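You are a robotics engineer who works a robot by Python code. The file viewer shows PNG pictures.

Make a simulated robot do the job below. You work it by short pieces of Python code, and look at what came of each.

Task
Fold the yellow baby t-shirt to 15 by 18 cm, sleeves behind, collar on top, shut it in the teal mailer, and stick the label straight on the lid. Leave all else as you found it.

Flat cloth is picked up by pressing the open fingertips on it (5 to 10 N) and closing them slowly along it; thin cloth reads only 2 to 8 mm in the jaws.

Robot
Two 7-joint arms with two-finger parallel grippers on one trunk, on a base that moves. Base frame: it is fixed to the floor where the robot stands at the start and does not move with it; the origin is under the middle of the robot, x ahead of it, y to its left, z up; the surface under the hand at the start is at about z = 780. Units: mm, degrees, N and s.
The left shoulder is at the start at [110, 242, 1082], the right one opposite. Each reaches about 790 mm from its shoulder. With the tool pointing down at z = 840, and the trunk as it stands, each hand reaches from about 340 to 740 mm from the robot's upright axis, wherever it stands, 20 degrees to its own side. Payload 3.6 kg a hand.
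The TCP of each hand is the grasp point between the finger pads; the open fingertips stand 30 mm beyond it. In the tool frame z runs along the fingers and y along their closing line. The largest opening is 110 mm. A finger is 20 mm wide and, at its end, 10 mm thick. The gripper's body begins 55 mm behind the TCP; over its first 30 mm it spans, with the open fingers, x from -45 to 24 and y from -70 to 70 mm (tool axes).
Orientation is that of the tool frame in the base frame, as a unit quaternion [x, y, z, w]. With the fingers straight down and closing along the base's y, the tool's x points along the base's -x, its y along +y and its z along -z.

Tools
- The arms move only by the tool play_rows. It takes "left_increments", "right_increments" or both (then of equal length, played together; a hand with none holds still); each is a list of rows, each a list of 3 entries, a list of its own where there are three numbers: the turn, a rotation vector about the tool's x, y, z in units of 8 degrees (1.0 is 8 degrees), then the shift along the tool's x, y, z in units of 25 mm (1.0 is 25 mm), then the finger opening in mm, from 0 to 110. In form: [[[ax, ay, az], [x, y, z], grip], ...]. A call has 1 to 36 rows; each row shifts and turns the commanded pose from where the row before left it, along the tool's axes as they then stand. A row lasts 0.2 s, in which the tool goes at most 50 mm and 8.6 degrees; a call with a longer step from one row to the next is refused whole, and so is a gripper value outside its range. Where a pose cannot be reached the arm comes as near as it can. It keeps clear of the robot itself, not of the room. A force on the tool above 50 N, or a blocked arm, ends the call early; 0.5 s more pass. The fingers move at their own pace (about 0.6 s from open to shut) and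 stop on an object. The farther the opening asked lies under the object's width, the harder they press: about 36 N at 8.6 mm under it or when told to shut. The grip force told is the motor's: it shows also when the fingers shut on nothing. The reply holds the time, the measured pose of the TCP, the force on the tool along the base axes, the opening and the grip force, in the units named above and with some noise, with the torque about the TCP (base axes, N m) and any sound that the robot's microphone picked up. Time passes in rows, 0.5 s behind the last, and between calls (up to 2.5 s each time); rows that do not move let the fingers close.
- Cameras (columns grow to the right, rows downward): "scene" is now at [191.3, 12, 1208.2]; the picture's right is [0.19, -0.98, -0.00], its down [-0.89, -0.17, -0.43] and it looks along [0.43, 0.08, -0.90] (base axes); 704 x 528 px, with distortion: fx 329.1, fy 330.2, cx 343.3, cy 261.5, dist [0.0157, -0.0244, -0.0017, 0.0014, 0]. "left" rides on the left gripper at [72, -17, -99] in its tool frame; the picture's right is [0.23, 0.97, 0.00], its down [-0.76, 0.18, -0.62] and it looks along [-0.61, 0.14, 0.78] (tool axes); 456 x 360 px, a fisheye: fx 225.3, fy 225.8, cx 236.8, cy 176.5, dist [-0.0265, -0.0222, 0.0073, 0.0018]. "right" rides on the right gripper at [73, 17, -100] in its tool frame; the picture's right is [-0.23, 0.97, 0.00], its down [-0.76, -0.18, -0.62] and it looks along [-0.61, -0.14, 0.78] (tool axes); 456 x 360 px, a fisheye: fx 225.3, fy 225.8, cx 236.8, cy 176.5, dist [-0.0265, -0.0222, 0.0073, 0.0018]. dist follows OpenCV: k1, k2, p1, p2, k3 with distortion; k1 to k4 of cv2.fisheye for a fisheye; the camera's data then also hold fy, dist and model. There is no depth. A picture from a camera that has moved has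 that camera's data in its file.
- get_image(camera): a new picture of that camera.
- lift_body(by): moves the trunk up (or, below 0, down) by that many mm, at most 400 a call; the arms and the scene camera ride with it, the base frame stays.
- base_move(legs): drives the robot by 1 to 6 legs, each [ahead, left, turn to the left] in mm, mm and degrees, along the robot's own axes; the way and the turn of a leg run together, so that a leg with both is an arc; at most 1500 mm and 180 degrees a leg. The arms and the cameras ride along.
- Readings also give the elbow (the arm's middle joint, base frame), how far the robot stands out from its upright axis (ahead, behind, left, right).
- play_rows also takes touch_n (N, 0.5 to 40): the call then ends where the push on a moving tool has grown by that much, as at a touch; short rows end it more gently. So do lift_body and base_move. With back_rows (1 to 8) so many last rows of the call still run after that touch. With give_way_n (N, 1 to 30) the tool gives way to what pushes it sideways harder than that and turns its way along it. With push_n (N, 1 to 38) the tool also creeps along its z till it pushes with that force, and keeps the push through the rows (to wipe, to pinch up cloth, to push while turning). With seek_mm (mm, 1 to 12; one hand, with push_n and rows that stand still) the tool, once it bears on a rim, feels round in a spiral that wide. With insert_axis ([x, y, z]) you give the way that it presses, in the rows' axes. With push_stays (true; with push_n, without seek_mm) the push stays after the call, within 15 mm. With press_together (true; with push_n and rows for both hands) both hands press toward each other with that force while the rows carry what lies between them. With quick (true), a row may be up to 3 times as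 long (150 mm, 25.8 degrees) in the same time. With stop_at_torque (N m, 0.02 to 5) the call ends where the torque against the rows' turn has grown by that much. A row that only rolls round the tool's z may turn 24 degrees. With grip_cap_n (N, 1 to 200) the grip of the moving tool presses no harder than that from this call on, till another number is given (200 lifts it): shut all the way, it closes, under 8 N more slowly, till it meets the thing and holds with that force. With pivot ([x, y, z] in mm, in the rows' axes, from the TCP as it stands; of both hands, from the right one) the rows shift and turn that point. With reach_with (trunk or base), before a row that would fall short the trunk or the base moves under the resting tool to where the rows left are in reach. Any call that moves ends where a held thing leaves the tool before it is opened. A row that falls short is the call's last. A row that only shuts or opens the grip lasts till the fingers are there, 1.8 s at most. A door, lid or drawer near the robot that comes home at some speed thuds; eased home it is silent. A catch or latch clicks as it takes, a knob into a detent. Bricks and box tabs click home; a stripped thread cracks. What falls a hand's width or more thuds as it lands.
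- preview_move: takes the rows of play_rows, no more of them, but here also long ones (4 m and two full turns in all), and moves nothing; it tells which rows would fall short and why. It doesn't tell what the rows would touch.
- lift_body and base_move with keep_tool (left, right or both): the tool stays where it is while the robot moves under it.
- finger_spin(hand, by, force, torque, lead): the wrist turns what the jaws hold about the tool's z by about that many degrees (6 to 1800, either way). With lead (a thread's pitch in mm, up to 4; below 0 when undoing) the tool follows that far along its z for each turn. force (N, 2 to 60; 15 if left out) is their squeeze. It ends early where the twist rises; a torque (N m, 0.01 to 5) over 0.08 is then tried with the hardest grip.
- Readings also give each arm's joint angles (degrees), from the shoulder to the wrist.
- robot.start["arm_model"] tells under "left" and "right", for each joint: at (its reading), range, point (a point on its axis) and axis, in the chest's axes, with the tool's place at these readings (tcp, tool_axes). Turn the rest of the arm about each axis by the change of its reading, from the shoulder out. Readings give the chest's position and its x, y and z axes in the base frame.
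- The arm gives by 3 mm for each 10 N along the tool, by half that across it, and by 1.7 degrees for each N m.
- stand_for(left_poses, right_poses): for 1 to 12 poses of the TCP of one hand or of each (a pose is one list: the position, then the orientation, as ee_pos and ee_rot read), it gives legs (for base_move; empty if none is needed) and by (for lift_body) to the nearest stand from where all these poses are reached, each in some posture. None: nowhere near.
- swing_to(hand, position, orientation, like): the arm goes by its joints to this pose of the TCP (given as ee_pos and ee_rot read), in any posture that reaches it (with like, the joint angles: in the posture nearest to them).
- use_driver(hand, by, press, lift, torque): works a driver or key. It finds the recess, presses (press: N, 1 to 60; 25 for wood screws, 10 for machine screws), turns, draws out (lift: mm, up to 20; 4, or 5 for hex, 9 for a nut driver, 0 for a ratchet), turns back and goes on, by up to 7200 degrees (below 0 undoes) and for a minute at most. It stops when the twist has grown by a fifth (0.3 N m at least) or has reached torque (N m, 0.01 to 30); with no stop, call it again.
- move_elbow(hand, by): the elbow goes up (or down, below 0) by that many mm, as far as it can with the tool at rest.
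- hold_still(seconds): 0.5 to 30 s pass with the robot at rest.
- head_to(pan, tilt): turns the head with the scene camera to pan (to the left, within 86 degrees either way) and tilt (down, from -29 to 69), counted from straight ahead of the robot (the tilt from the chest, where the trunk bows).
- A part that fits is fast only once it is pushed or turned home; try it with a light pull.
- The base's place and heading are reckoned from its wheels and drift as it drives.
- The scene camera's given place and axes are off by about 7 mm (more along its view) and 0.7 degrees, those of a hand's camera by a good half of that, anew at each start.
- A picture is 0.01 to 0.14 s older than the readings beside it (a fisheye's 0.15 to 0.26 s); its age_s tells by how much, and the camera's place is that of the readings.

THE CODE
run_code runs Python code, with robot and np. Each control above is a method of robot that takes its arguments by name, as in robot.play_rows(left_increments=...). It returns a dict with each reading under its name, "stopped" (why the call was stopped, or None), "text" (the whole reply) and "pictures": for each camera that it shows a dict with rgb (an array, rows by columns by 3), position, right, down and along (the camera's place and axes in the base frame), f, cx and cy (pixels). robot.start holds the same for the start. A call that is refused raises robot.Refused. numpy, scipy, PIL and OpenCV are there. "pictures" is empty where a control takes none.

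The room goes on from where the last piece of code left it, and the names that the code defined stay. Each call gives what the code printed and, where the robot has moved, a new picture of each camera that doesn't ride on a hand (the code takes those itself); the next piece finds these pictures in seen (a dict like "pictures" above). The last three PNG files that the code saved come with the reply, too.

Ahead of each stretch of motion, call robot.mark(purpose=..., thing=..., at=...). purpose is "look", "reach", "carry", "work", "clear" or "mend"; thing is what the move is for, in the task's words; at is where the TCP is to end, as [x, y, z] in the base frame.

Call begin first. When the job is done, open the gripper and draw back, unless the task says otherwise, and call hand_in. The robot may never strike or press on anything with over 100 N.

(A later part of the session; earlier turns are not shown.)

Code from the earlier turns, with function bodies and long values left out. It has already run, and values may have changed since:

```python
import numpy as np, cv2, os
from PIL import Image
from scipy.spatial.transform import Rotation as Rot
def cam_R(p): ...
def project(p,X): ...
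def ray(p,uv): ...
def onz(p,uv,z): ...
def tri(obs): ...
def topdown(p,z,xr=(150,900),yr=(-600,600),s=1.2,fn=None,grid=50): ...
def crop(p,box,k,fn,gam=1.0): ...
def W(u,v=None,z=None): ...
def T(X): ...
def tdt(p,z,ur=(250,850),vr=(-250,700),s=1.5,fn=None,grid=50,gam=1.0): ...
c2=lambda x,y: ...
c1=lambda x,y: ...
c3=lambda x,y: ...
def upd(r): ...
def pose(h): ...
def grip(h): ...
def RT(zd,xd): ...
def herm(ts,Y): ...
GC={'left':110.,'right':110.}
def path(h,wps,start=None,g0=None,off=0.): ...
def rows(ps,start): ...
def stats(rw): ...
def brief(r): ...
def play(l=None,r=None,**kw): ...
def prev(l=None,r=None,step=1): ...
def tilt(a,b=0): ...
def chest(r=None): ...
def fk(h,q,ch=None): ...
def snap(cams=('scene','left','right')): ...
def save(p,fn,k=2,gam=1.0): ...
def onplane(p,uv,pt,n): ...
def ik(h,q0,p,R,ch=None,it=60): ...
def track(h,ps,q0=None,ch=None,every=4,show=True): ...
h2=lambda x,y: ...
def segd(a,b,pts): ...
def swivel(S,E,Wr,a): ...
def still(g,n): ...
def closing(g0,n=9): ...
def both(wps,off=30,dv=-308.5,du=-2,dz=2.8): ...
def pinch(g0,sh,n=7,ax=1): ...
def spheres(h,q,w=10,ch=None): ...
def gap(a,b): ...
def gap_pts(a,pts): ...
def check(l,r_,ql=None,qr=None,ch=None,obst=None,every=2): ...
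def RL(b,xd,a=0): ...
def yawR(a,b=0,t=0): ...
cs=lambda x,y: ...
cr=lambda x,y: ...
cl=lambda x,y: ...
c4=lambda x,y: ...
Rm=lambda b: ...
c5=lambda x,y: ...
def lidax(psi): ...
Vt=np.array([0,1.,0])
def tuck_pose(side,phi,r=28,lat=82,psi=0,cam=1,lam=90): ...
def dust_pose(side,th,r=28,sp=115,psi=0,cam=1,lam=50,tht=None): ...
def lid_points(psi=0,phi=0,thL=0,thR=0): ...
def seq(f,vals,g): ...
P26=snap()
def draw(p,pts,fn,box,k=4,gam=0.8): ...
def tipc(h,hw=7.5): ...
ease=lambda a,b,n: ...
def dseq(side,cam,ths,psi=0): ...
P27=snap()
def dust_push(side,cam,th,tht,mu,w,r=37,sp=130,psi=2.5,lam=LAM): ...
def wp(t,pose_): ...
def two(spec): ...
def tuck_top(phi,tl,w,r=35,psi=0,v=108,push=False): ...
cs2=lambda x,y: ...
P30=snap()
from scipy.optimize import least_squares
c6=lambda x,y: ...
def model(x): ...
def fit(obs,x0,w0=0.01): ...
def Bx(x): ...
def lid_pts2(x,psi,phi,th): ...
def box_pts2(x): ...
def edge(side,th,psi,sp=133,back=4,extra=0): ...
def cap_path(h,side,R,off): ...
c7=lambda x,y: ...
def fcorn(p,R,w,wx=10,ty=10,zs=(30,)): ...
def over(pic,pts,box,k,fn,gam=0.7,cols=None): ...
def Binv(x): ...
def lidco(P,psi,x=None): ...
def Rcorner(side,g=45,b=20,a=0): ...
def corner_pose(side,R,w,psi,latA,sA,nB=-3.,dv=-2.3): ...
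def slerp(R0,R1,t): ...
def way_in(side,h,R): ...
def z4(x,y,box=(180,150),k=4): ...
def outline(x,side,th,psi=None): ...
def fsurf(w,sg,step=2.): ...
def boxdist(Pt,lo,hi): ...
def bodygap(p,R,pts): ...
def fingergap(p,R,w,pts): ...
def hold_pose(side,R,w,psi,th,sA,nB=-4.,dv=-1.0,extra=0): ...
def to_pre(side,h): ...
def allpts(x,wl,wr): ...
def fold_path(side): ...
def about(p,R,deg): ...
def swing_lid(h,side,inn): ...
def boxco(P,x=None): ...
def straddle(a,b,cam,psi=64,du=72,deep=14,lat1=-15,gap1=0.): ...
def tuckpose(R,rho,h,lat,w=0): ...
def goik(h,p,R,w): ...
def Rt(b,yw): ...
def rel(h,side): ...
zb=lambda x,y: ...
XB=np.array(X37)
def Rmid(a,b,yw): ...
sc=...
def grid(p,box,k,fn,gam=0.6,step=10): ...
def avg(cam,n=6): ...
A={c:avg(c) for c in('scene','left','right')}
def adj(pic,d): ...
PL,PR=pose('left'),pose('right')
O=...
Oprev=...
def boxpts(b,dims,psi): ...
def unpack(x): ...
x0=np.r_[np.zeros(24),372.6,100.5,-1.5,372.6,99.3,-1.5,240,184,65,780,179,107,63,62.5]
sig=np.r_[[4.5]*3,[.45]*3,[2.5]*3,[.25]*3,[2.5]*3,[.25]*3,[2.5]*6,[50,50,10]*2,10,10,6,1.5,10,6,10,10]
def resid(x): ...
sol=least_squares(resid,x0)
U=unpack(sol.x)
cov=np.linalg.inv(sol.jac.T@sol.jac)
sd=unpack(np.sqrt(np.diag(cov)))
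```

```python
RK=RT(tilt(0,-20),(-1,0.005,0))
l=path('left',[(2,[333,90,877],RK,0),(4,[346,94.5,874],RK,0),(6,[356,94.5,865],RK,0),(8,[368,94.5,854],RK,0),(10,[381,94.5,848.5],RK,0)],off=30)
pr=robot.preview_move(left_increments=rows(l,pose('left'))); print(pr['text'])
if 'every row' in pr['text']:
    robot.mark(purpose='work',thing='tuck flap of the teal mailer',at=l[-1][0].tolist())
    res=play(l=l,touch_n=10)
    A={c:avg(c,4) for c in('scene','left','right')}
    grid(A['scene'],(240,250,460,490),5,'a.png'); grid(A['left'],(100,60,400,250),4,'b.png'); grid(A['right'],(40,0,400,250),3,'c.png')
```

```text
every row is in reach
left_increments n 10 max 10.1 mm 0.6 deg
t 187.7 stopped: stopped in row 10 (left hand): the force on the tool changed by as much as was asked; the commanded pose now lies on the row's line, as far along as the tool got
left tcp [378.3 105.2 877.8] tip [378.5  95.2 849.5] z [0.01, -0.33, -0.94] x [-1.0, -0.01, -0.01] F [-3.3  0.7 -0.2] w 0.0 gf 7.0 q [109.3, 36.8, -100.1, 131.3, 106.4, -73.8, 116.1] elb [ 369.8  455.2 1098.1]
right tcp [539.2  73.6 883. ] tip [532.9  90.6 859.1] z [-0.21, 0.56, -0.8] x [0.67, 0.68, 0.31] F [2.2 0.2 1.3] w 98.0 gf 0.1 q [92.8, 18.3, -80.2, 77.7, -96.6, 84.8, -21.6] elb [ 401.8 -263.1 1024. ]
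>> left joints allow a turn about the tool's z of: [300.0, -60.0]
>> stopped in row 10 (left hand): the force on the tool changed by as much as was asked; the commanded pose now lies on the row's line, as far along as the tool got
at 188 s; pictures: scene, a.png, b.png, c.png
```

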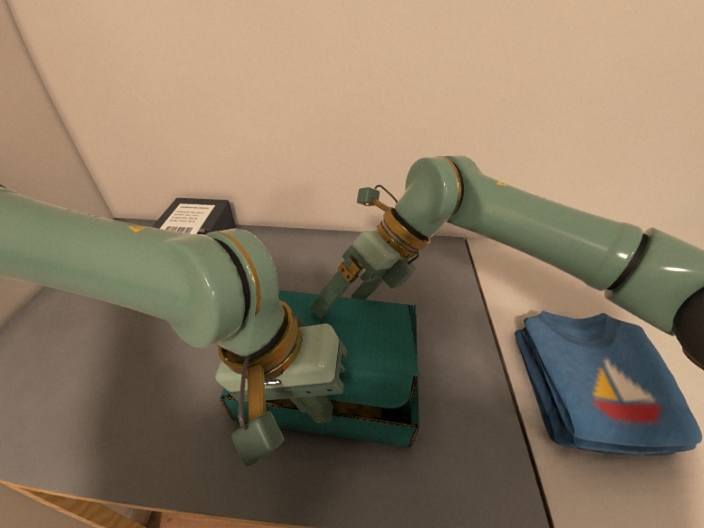

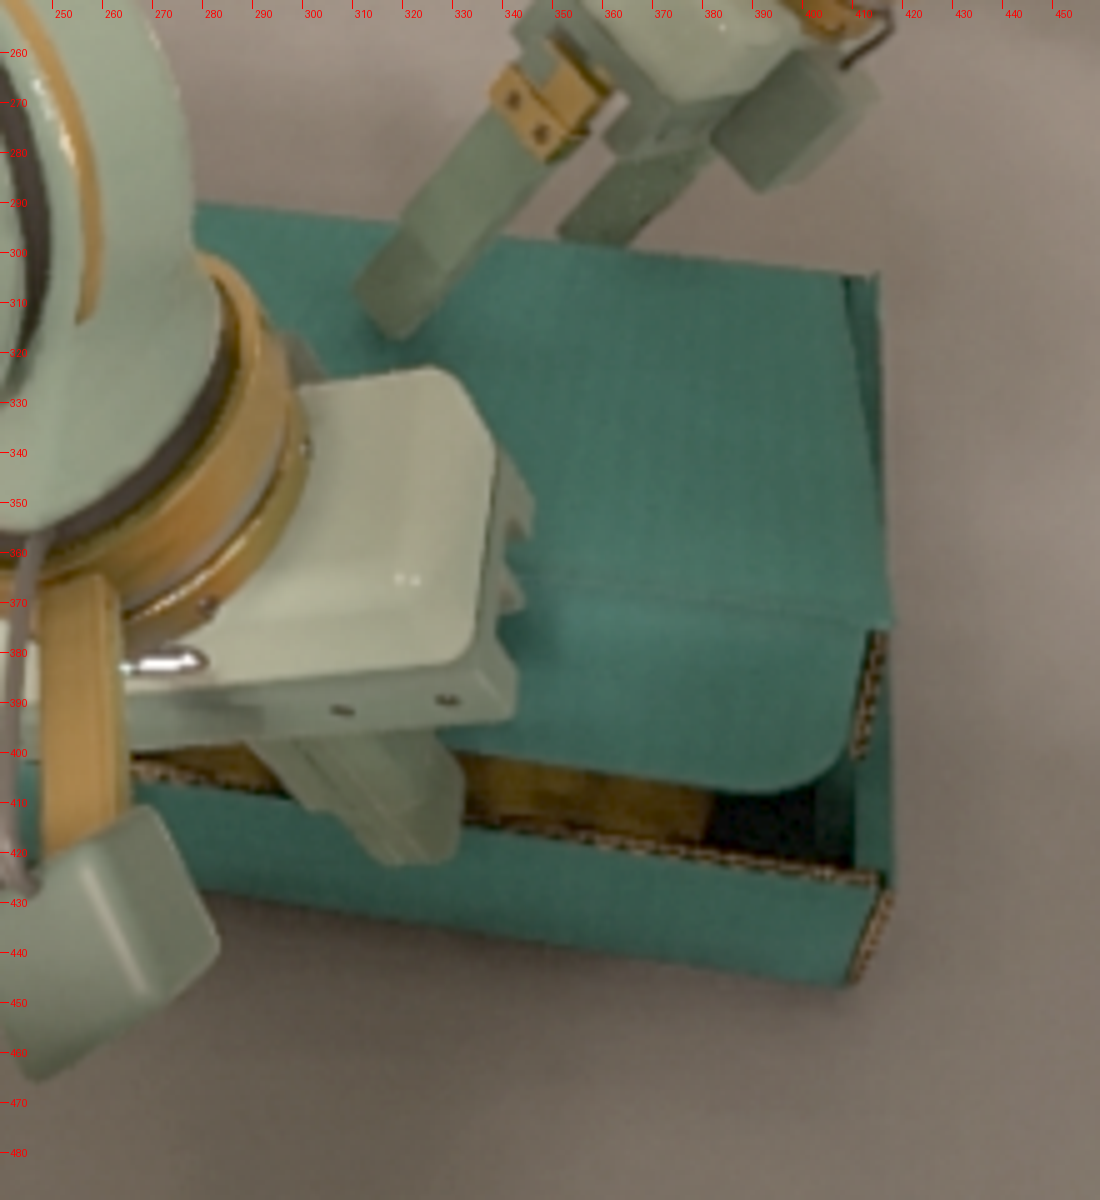

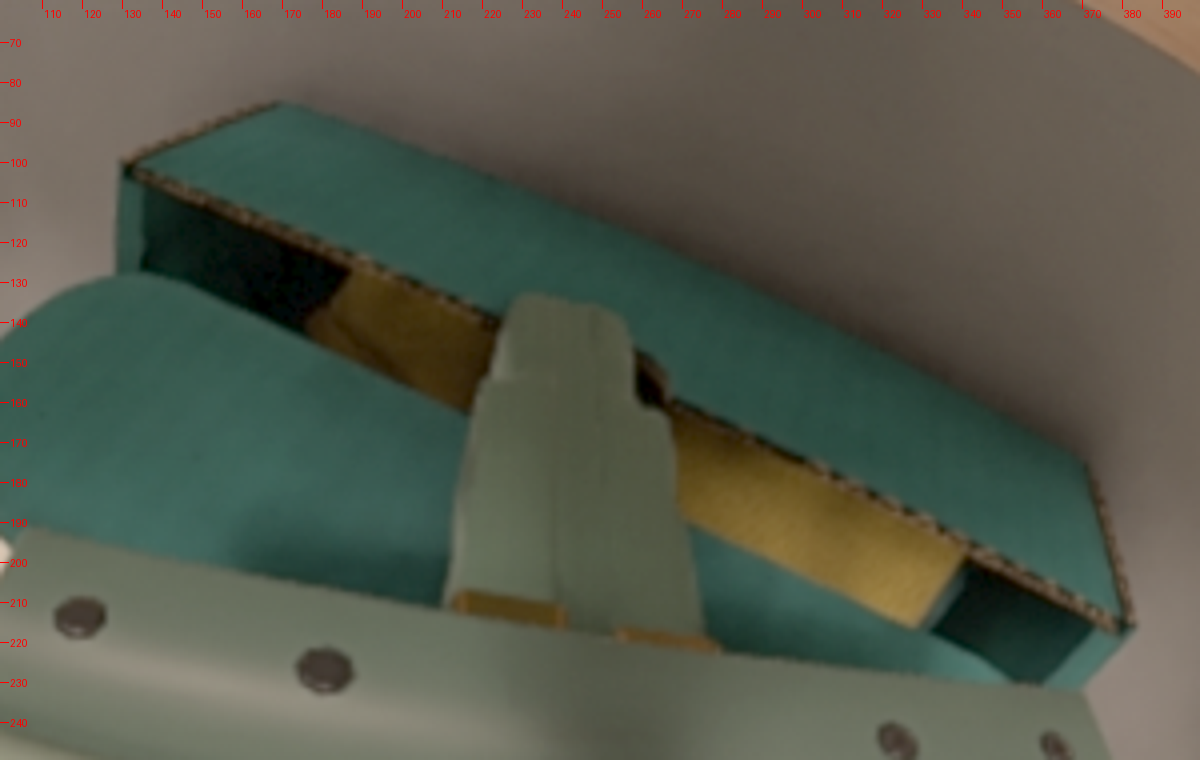

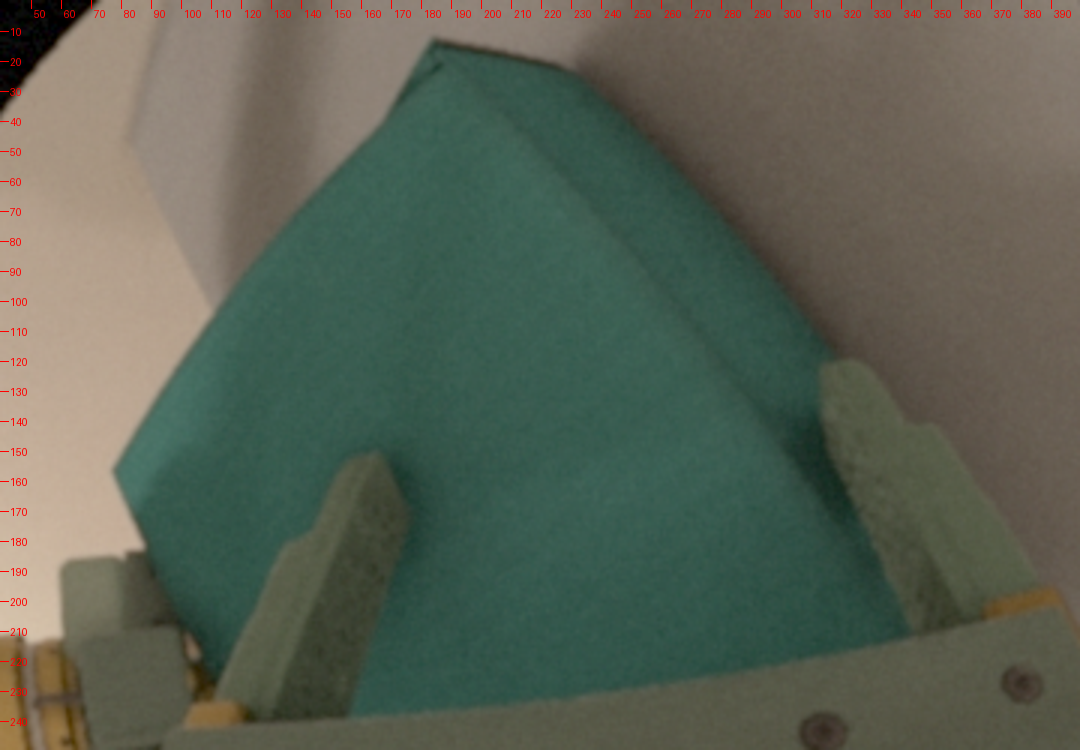

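```python
if 'EP' not in globals():
    EP=[]
A2=A; PL2,PR2=pose('left'),pose('right')
O2={'scene':[('BTR',415.3,303.7),('FTR',418.7,427.1),('FBR',411.1,446.7),('CR',418.1,375.5),(('left',(9,0,29)),323.5,422.3),(('right',(-9,-49,29)),319.3,317.0)],
    'left':[('FTR',129.5,100.0),('FBR',169.3,84.5),('FBL',372.3,175.3),('FTL',383.3,215.5),(('left',(9,0,29)),241.5,135.0)],
    'right':[('BTL',183.8,12.2),('BBL',232.8,22.8),('CL',76.8,156.2),(('right',(9,49,29)),313.0,120.0),(('right',(9,-49,29)),166.0,150.0),(('right',(-9,-49,29)),176.5,172.0)]}
E2={'left':[(149.5,131.5),(216,162.5),(272,190.3),(328.3,216.3)],'scene':[(333.5,400.9),(389.5,407.7)]}
xp=sol.x.copy(); Lc_=np.linalg.cholesky(sol.jac.T@sol.jac).T
def edge_line(b,dims,psi,phi,Lf):
    Wd,D,H,zt,Lc,hw=dims; Bq=Bx(b); s,n=lidax(psi); Hn=np.array([D-1.5,0,zt+H-1.5]); d=s*np.cos(np.radians(phi))+n*np.sin(np.radians(phi)); o=s*np.sin(np.radians(phi))-n*np.cos(np.radians(phi))
    e=Hn+s*(Lc-1.5)+d*Lf+1.5*o
    return W(Bq(e)),W(Bq(e+Vt)-Bq(e)),e
def res2(y):
    x=y[:38]; u=unpack(x); b,psi,phi,Lf=y[38:41],y[41],y[42],y[43]; la=u['la']+y[44:47]; P=boxpts(b,u['dims'],psi); out=[]
    cams={'scene':adj(A2['scene'],u['sc']),'left':adj(A2['left'],u['lc']+np.r_[la,0,0,0]),'right':adj(A2['right'],u['rc']+np.r_[u['ra'],0,0,0])}
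    for c,ob_ in O2.items():
        for k,a,b_ in ob_:
            if isinstance(k,tuple):
                p,R=PL2 if k[0]=='left' else PR2; X=p+R@np.array(k[1],float)+(la if k[0]=='left' else u['ra']); s=1.5
            else: X=P[k]; s=0.7
            out+=list((project(cams[c],X)-[a,b_])/s)
    e,d,_=edge_line(b,u['dims'],psi,phi,Lf)
    for c,ps in E2.items():
        uv=project(cams[c],e+np.linspace(-110,110,441)[:,None]*d)
        for q in ps:
            i=np.argmin(np.linalg.norm(uv-q,axis=1)); t=uv[i+1]-uv[i-1]; t/=np.linalg.norm(t); out.append(((uv[i]-q)@[-t[1],t[0]])/0.6)
    return np.r_[out,Lc_@(x-xp),(Lf-56)/2,y[44:47]/1.0]
s2=least_squares(res2,np.r_[xp,378,95,-2,64,98,56,0,0,0]); y=s2.x; U2=unpack(y[:38])
print('box',y[38:41],'psi,phi,Lf',y[41:44],'dims',U2['dims'],'la',T(U2['la']+y[44:47]),'ra',T(U2['ra']))
print(np.round(s2.fun[:40],1).tolist())
def rel_out(y):
    u=unpack(y[:38]); la=u['la']+y[44:47]; Bi=Binv(y[38:41]); top=u['dims'][2]+u['dims'][3]
    e=edge_line(y[38:41],u['dims'],y[41],y[42],y[43])[2]
    f=Bi(T(PL2[0]+la+PL2[1]@np.array([-10,0,30.])))[0]
    return np.array([e[0],e[2]-top,f[0],f[1],f[2]-top])
v0=rel_out(y); J=np.array([(rel_out(y+1e-3*np.eye(len(y))[i])-v0)/1e-3 for i in range(len(y))]).T
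print('edge behind outer face, over top | finger rear face behind, lat, tip over top',v0,'+-',np.sqrt(np.diag(J@np.linalg.inv(s2.jac.T@s2.jac)@J.T)))
Bi=Binv(y[38:41]); dm=U2['dims']
for sg,cs in fcorn(PR2[0]+U2['ra'],PR2[1],98,9.5,8).items(): print(sg,np.round(Bi(T(cs))-[dm[1],0,dm[2]+dm[3]],1).tolist())
```

```text
box [380.6 100.2  -3. ] psi,phi,Lf [ 65.1 100.5  54.1] dims [236.9 183.1  64.5 780.  176.5 106.3] la [-3.8 -4.5  4.3] ra [ 0.9  3.9 -4.6]
[-0.2, 1.0, 0.3, 0.1, -0.6, 1.0, -0.2, -0.8, -0.5, 0.1, 0.4, 0.4, -0.1, 0.2, 0.5, -0.6, -0.6, -0.7, -0.2, 1.1, 0.5, 0.2, 1.2, -0.2, -1.0, 0.2, 0.4, -0.1, 0.1, 0.3, 0.3, -0.0, -0.3, -0.9, 1.4, 0.9, -1.7, -1.1, 1.4, -0.5]
edge behind outer face, over top | finger rear face behind, lat, tip over top [ 8.  20.   4.7 -9.3  9.3] +- [1.4 2.  1.  0.8 1.8]
-1 [[-72.1, 16.6, 32.4], [-78.0, 20.0, 36.6], [-60.1, 30.2, 38.2], [-66.1, 33.6, 42.4]]
1 [[0.3, -25.5, -18.4], [6.2, -28.9, -22.6], [12.3, -11.9, -12.6], [18.2, -15.3, -16.8]]
at 188 s; pictures: none, as the robot has not moved
```

```python
u=unpack(y[:38]); la=u['la']+y[44:47]; dm=u['dims']; Bq=Bx(y[38:41])
def front_pts(psi,phi):
    s,n=lidax(psi); Hn=np.array([dm[1]-1.5,0,dm[2]+dm[3]-1.5]); d=s*np.cos(np.radians(phi))+n*np.sin(np.radians(phi)); o=s*np.sin(np.radians(phi))-n*np.cos(np.radians(phi))
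    P=[Hn+s*a-1.5*n+v*Vt for a in range(120,177,2) for v in range(-104,105,4)]+[Hn+s*(dm[4]-1.5)+d*r+1.5*o+v*Vt for r in range(0,55,2) for v in range(-102,103,4)]
    return W(np.array([Bq(p) for p in P]))
print('body gap now',bodygap(PL2[0]+la,PL2[1],front_pts(y[41],y[42])))
RK2=RT(tilt(0,-5),(-1,0.02,0)); t0=T(PL2[0]+30*PL2[1][:,2])
l=path('left',[(4,t0+[4.5,0,-3.5],RK2,0)],off=30)
for x in l: print(np.round(T(x[0]+30*x[1][:,2]),1),'body',round(bodygap(x[0]+la,x[1],front_pts(y[41],y[42])),1))
check(l,[(*PR2,98)]*4,obst=box_pts2(XB),every=4)
pr=robot.preview_move(left_increments=rows(l,pose('left'))); print(pr['text'])
```

```text
body gap now 4.893646789466087
[379.2  95.2 849. ] body 4.5
[380.8  95.2 847.8] body 4.3
[382.3  95.2 846.6] body 8.1
[383.   95.2 846. ] body 10.5
4 err 0 0 arms 69 obst 5 11 vmax 451 qL [116, 25, -105, 124, 117, -84, 121] qR [93, 18, -80, 77, -97, 85, -22]
every row is in reach
at 188 s; pictures: scene
```

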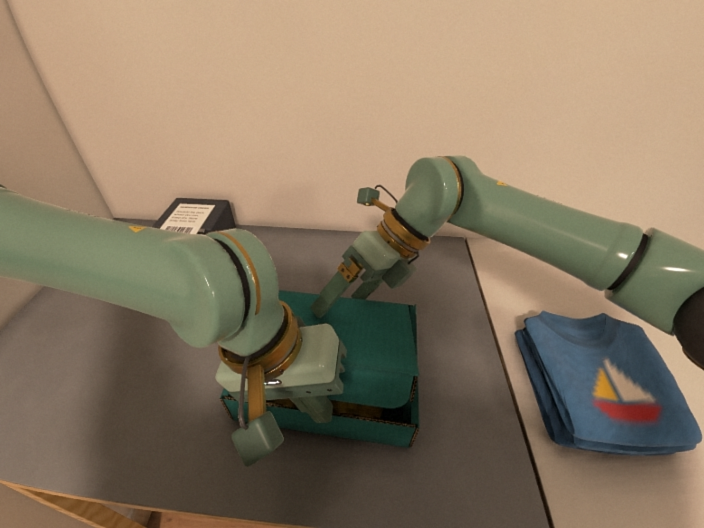

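```python
l=path('left',[(2,t0+[0.5,0,-1],slerp(PL2[1],RK2,0.6),0),(4,t0+[4.5,0,-3.5],RK2,0)],off=30)
robot.mark(purpose='work',thing='tuck flap of the teal mailer',at=l[-1][0].tolist())
res=play(l=l,touch_n=7)
A={c:avg(c,4) for c in('scene','left','right')}
grid(A['scene'],(240,250,460,490),5,'a.png'); grid(A['left'],(100,60,400,250),4,'b.png')
```

```text
left_increments n 4 max 3.1 mm 5.3 deg
t 189.1 stopped: None
left tcp [383.1  97.1 876. ] tip [383.1  94.3 846.1] z [-0.0, -0.09, -1.0] x [-1.0, 0.03, -0.0] F [-1.9  0.9 -0.2] w 0.0 gf 7.4 q [116.3, 24.8, -104.9, 124.6, 116.7, -83.6, 120.6] elb [ 393.5  396.5 1134. ]
right tcp [539.6  72.8 883.7] tip [533.3  89.8 859.8] z [-0.21, 0.56, -0.8] x [0.67, 0.68, 0.31] F [ 2.7 -1.6  4.2] w 98.2 gf 0.9 q [92.9, 18.3, -80.1, 77.6, -96.6, 84.9, -21.8] elb [ 402.1 -262.9 1025. ]
>> left joints allow a turn about the tool's z of: [330.0, -110.0]
at 189 s; pictures: scene, a.png, b.png
```

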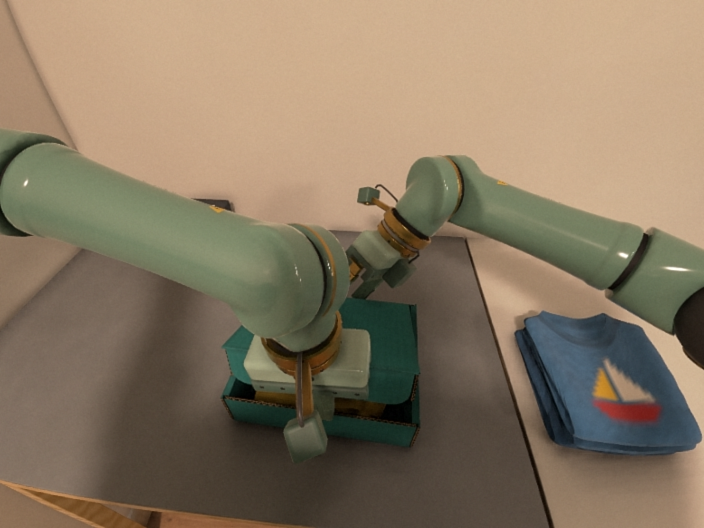

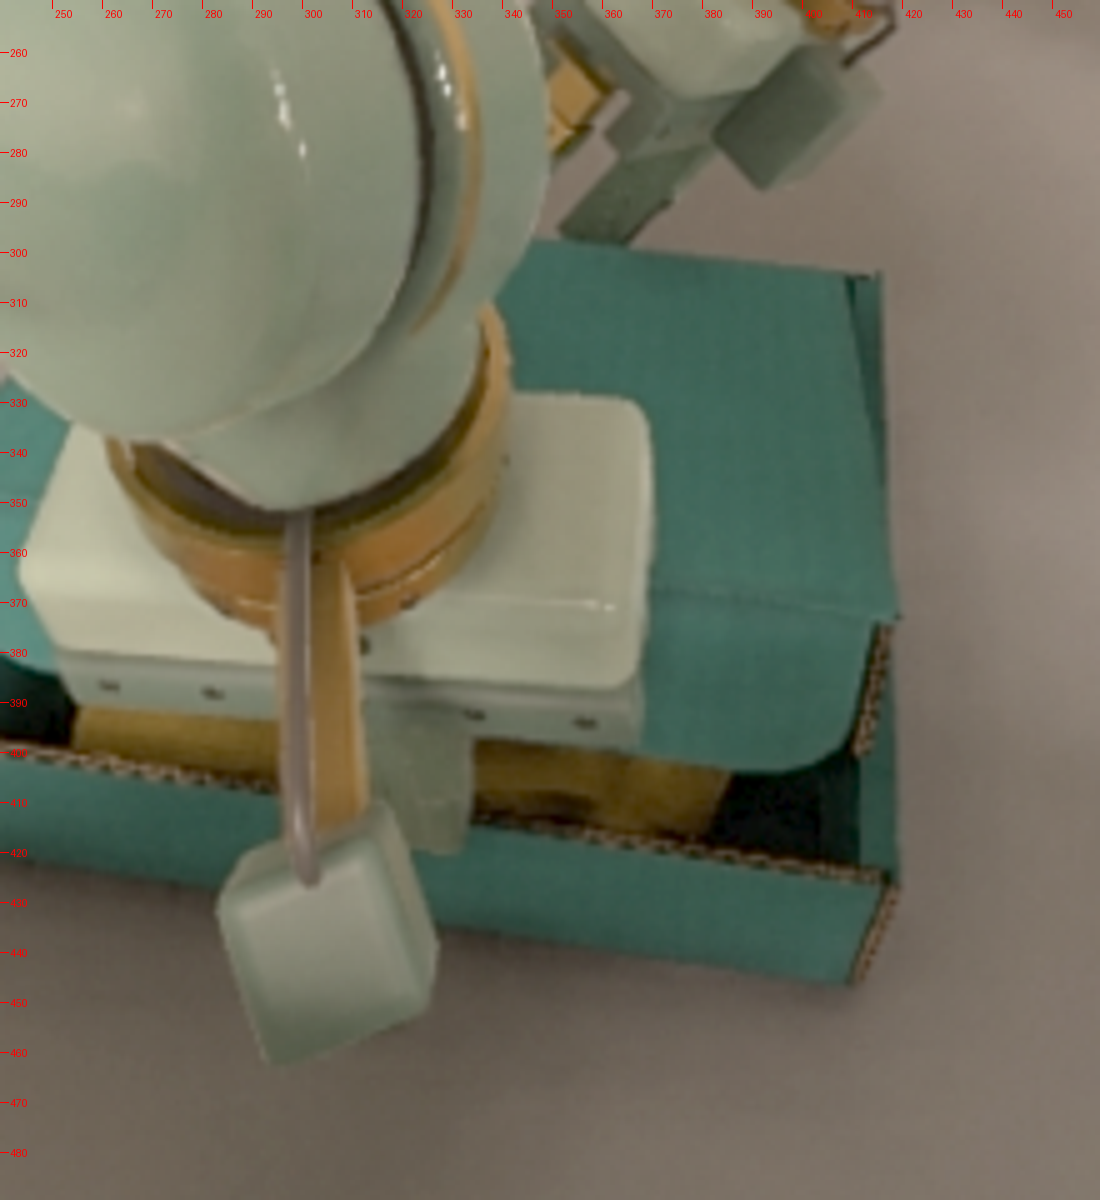

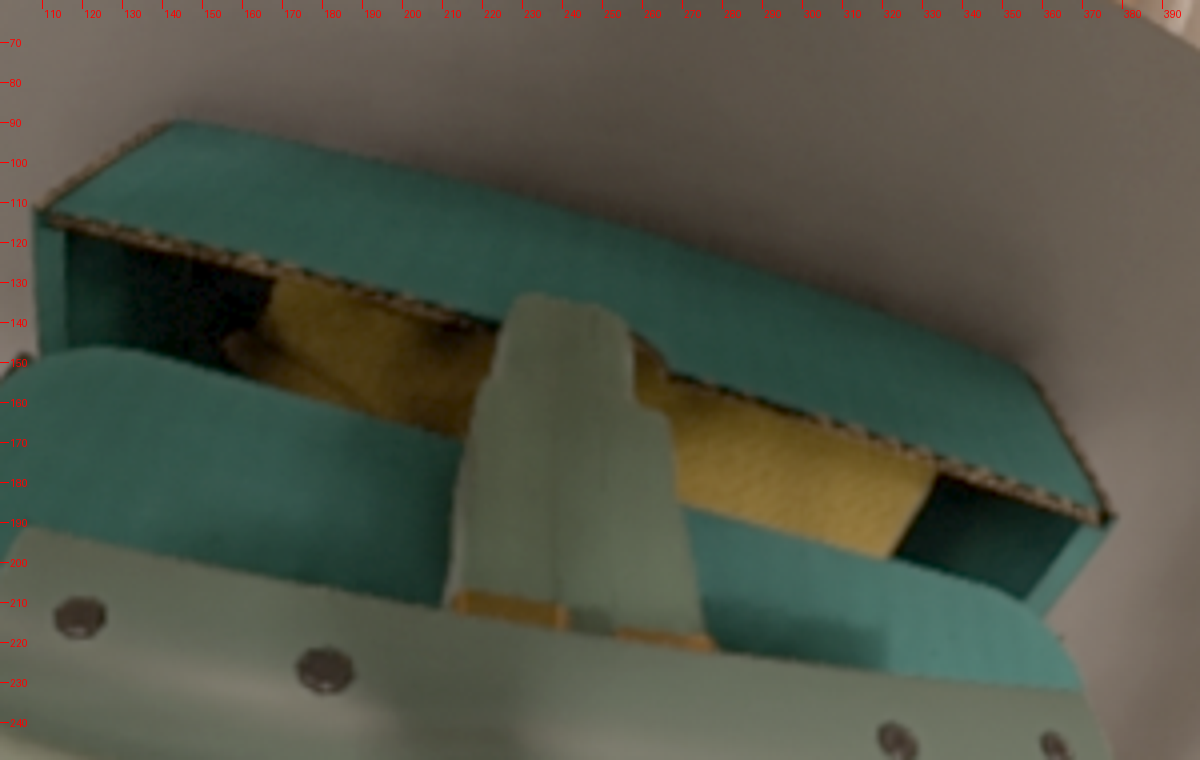

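```python
PL3,PR3=pose('left'),pose('right')
dzs=[-2,-5,-8,-11,-14,-16.5]; dus=[0,0,-0.5,-1.5,-3.2,-5.5]
l=[(PL3[0]+W([du,0,0]),PL3[1],0) for du in dus]; r_=[(PR3[0]+np.array([0,0,dz]),PR3[1],GC['right']) for dz in dzs]
robot.mark(purpose='work',thing='lid of the teal mailer',at=r_[-1][0].tolist())
res=play(l=l,r=r_,touch_n=16)
A={c:avg(c,4) for c in('scene','left','right')}
grid(A['scene'],(200,250,460,490),5,'a.png'); grid(A['left'],(80,60,400,250),4,'b.png')
```

```text
left_increments n 6 max 2.3 mm 0.0 deg
right_increments n 6 max 3.0 mm 0.0 deg
t 190.8 stopped: None
left tcp [377.7  96.6 876.1] tip [377.6  93.7 846.2] z [-0.0, -0.1, -1.0] x [-1.0, 0.03, -0.0] F [-1.4 -0.   0.4] w 0.0 gf 7.3 q [116.5, 24.6, -104.9, 125.4, 116.5, -83.4, 121.5] elb [ 393.7  395.7 1135. ]
right tcp [540.   72.7 869.2] tip [533.6  89.8 845.3] z [-0.21, 0.57, -0.8] x [0.66, 0.68, 0.31] F [ 1.8 -0.7  6.1] w 98.4 gf 1.6 q [91.4, 18.2, -80.5, 76.8, -96.7, 83.7, -22.8] elb [ 400.8 -262.6 1016.1]
>> left joints allow a turn about the tool's z of: [330.0, -110.0]
>> right joints allow a turn about the tool's z of: [200.0, -150.0]
at 191 s; pictures: scene, a.png, b.png
```

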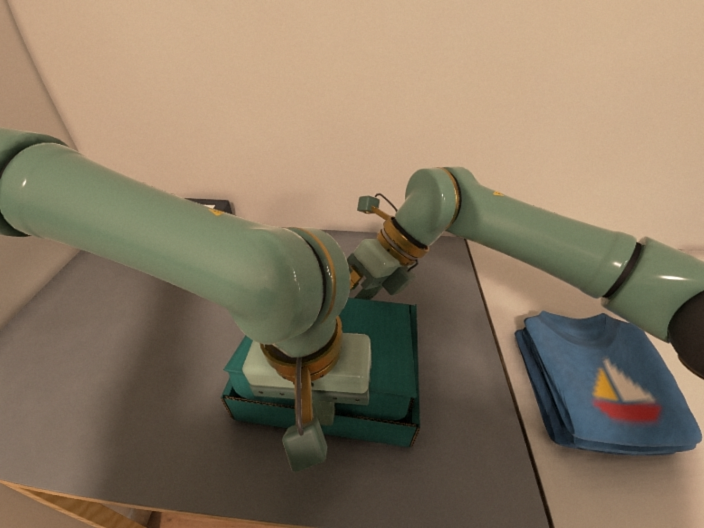

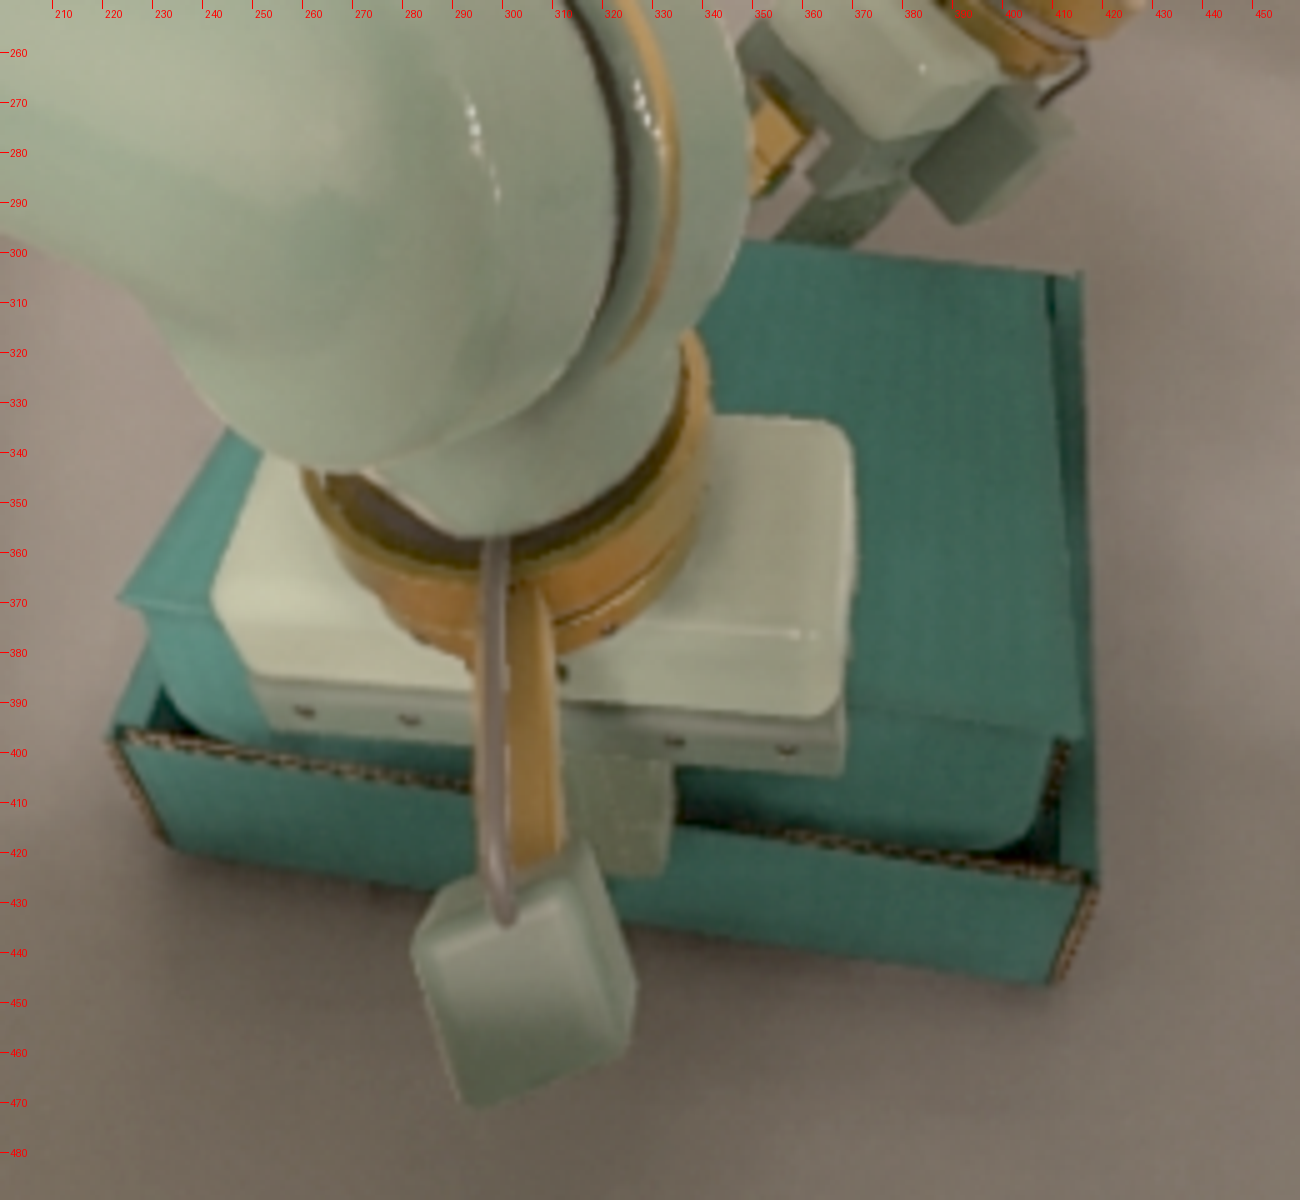

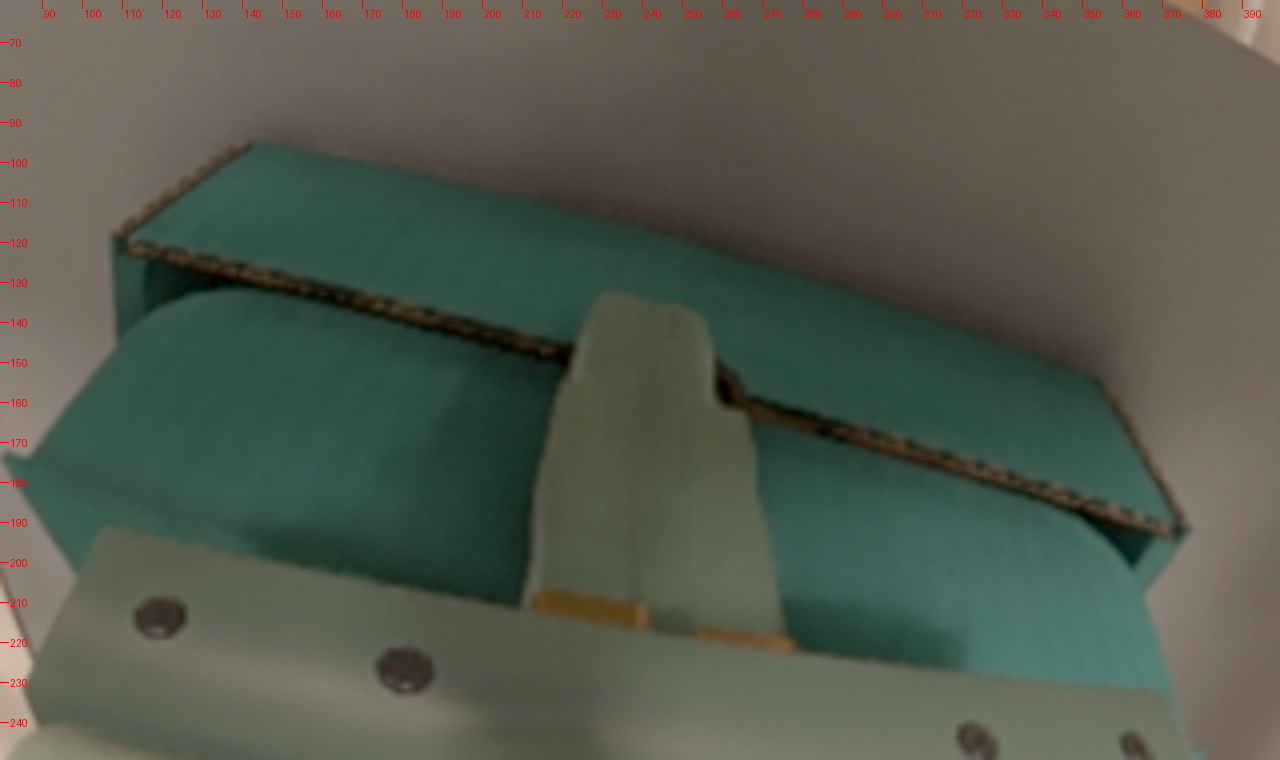

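```python
u=unpack(y[:38]); la=u['la']+y[44:47]
cs=adj(A['scene'],u['sc']); cl=adj(A['left'],u['lc']+np.r_[la,0,0,0])
g5=lambda x,y_:(200+x/5-.5,250+y_/5-.5); g4=lambda x,y_:(80+x/4-.5,60+y_/4-.5)
OB=[(cs,'CL',g5(117,598)),(cs,'CR',g5(1083,740)),(cs,'FTL',g5(106,738)),(cs,'FTR',g5(1101,886)),(cs,'FBL',g5(165,846)),(cs,'FBR',g5(1061,985)),(cs,'BTR',g5(1083,270)),
    (cl,'FTR',g4(110,234)),(cl,'FBR',g4(252,141)),(cl,'FBL',g4(1101,378)),(cl,'FTL',g4(1191,527)),(cl,'CR',g4(2,455))]
ED=[(cl,g4(260,291)),(cl,g4(540,357)),(cl,g4(780,421)),(cs,g5(960,851)),(cs,g5(700,823))]
def r3(v):
    P=boxpts(v[:3],dm,v[3]); out=[]
    for c,k,q in OB:
        sh=W(v[5:8]) if c is cl else 0
        out+=list((project(c,P[k]-sh)-q)/0.7)
    e,d,_=edge_line(v[:3],dm,v[3],v[4],y[43])
    for c,q in ED:
        uv=project(c,e+np.linspace(-110,110,441)[:,None]*d-(W(v[5:8]) if c is cl else 0)); i=np.argmin(np.linalg.norm(uv-q,axis=1)); t=uv[i+1]-uv[i-1]; t/=np.linalg.norm(t); out.append(((uv[i]-q)@[-t[1],t[0]])/0.6)
    return np.r_[out,v[5:8]/1.5]
s3=least_squares(r3,[381,100,-3,74,100,0,0,0]); v=s3.x; print(v,np.round(s3.fun,1).tolist())
e=edge_line(v[:3],dm,v[3],v[4],y[43])[2]; print('edge behind outer face',e[0],'over top',e[2]-dm[2]-dm[3])
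Bi=Binv(v[:3]); PL4,PR4=pose('left'),pose('right')
print('left face',Bi(T(PL4[0]+la+PL4[1]@np.array([-10,0,30.])))[0]+v[5:8]-[0,0,dm[2]+dm[3]])
for sg,c_ in fcorn(PR4[0]+u['ra'],PR4[1],98,9.5,8).items(): print(sg,np.round(Bi(T(c_))-[dm[1],0,dm[2]+dm[3]],1).tolist())
```

```text
[379.9  99.9  -3.1  73.3  99.9  -0.8   0.   -1.9] [2.9, -1.1, -1.5, -4.3, 0.3, 2.1, -0.7, 1.6, 0.2, 2.7, -1.0, 2.1, -0.8, 1.8, -1.9, 1.3, -2.7, -1.5, 0.7, 0.0, -0.5, 1.6, 3.3, -0.4, -1.7, -0.2, 0.2, -0.6, 2.7, -0.6, 0.0, -1.3]
edge behind outer face 6.085634746688607 over top -4.65779427917289
left face [  3.7 -10.8   4.1]
-1 [[-70.7, 16.0, 18.8], [-76.6, 19.4, 22.9], [-58.8, 29.6, 24.6], [-64.7, 33.0, 28.8]]
1 [[1.9, -25.4, -32.3], [7.9, -28.8, -36.5], [13.8, -11.8, -26.4], [19.8, -15.2, -30.6]]
at 191 s; pictures: none, as the robot has not moved
```

```python
grid(sc,(140,185,250,270),11,'a.png',0.6)
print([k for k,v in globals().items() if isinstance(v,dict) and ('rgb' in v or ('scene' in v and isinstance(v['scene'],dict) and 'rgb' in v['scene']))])
```

```text
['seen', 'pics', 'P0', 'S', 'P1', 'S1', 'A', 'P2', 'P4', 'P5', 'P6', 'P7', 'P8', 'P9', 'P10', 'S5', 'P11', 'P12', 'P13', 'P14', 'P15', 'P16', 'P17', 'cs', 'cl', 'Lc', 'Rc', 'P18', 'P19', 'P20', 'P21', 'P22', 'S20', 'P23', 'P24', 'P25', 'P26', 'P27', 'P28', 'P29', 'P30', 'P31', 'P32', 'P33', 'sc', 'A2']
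at 191 s; pictures: a.png
```

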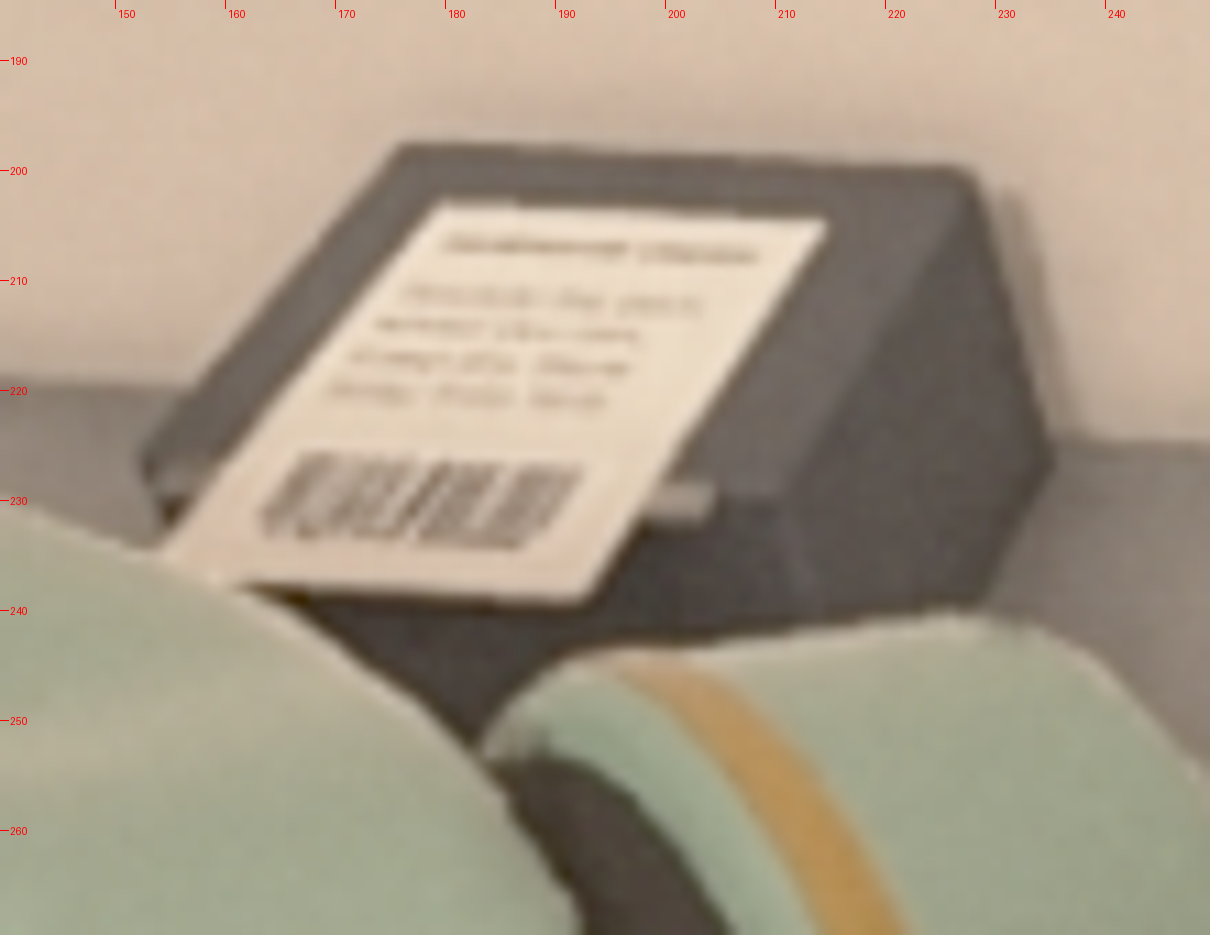

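```python
c0=onz(cs,(185,220),840); print(T(c0))
cands=[]
for k,vv in list(globals().items()):
    if isinstance(vv,dict) and k not in('seen','vv'):
        its=[(k,vv)] if 'rgb' in vv else [(k+':'+c,p) for c,p in vv.items() if isinstance(p,dict) and 'rgb' in p]
        for nm,p in its:
            uv=project(p,c0); H_,W_=p['rgb'].shape[:2]
            if 30<uv[0]<W_-30 and 25<uv[1]<H_-25: cands.append((np.linalg.norm(c0-p['position']),nm,p,uv))
cands.sort(key=lambda x:x[0])
from PIL import ImageDraw
sheet=Image.new('RGB',(1440,1200)); 
for i,(d,nm,p,uv) in enumerate(cands[:30]):
    r=int(max(25,90*p['f']/d)); im=Image.fromarray((255*(p['rgb']/255.)**.7).astype(np.uint8)).crop((int(uv[0])-r,int(uv[1])-r,int(uv[0])+r,int(uv[1])+r)).resize((240,240),Image.BICUBIC)
    ImageDraw.Draw(im).text((2,2),'%s %.0f'%(nm,d),fill='red'); sheet.paste(im,(240*(i%6),240*(i//6)))
sheet.save('a.png'); print(len(cands))
```

```text
[[744.3 426.  840. ]]
Traceback (most recent call last):
  File "code113", line 9, in <module>
    if 30<uv[0]<W_-30 and 25<uv[1]<H_-25: cands.append((np.linalg.norm(c0-p['position']),nm,p,uv))
       ^^^^^^^^^^^^^^
ValueError: The truth value of an array with more than one element is ambiguous. Use a.any() or a.all()
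at 191 s; pictures: none, as the robot has not moved
```

```python
c0=np.ravel(c0)
cands=[]
for k,vv in list(globals().items()):
    if isinstance(vv,dict) and k not in('seen','vv','p','c'):
        its=[(k,vv)] if 'rgb' in vv else [(k+':'+c,p) for c,p in vv.items() if isinstance(p,dict) and 'rgb' in p]
        for nm,p in its:
            uv=project(p,c0); H_,W_=p['rgb'].shape[:2]
            if 30<uv[0]<W_-30 and 25<uv[1]<H_-25: cands.append((np.linalg.norm(c0-p['position']),nm,p,uv))
cands.sort(key=lambda x:x[0])
from PIL import ImageDraw
sheet=Image.new('RGB',(1440,1200)); 
for i,(d,nm,p,uv) in enumerate(cands[:30]):
    r=int(max(25,90*p['f']/d)); im=Image.fromarray((255*(p['rgb']/255.)**.7).astype(np.uint8)).crop((int(uv[0])-r,int(uv[1])-r,int(uv[0])+r,int(uv[1])+r)).resize((240,240),Image.BICUBIC)
    ImageDraw.Draw(im).text((2,2),'%s %.0f'%(nm,d),fill='red'); sheet.paste(im,(240*(i%6),240*(i//6)))
sheet.save('a.png'); print(len(cands))
```

```text
61
at 191 s; pictures: a.png
```

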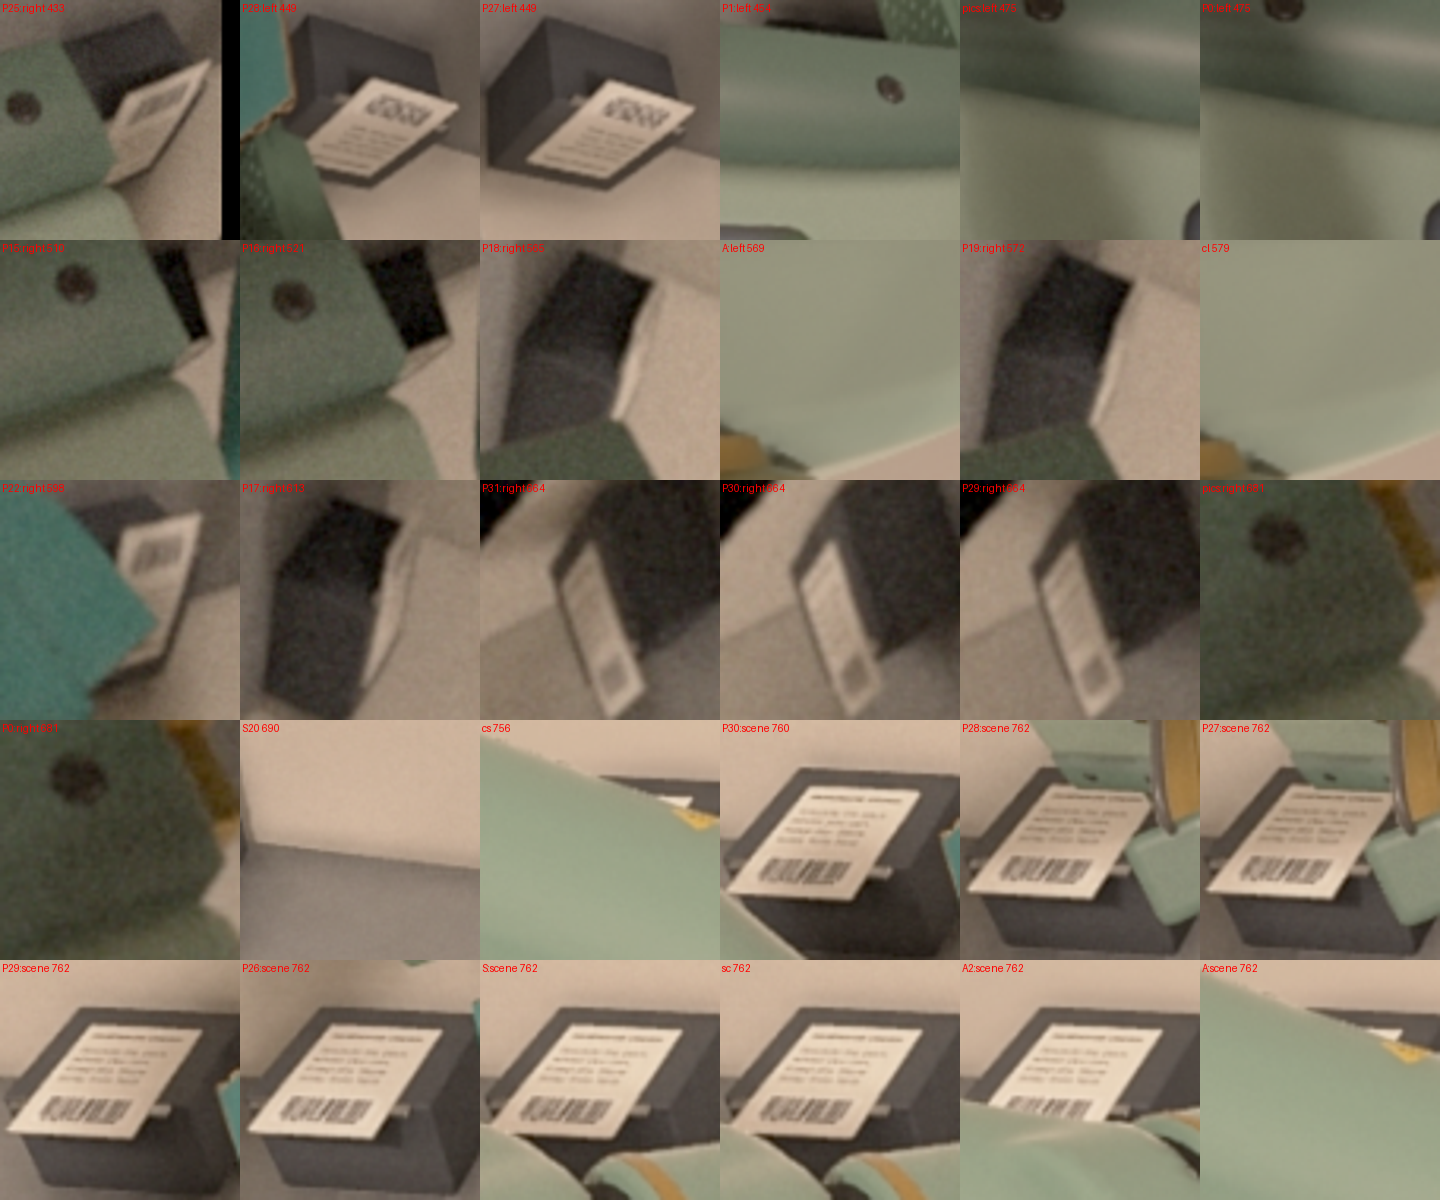

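```python
for fn,p in(('a.png',P27['left']),('b.png',P30['right']),('c.png',P26['scene'])):
    uv=project(p,c0); r=50 if fn!='b.png' else 40
    bx=(int(uv[0])-r,int(uv[1])-r+8,int(uv[0])+r,int(uv[1])+r-2); print(fn,bx,T(p['position']))
    grid(p,bx,10,fn,0.6)
```

```text
a.png (281, 123, 381, 213) [ 440.9  179.7 1062.1]
b.png (39, 8, 119, 78) [ 609.3 -171.4 1096.6]
c.png (139, 179, 239, 269) [ 209.2   57.7 1238.3]
at 191 s; pictures: a.png, b.png, c.png
```

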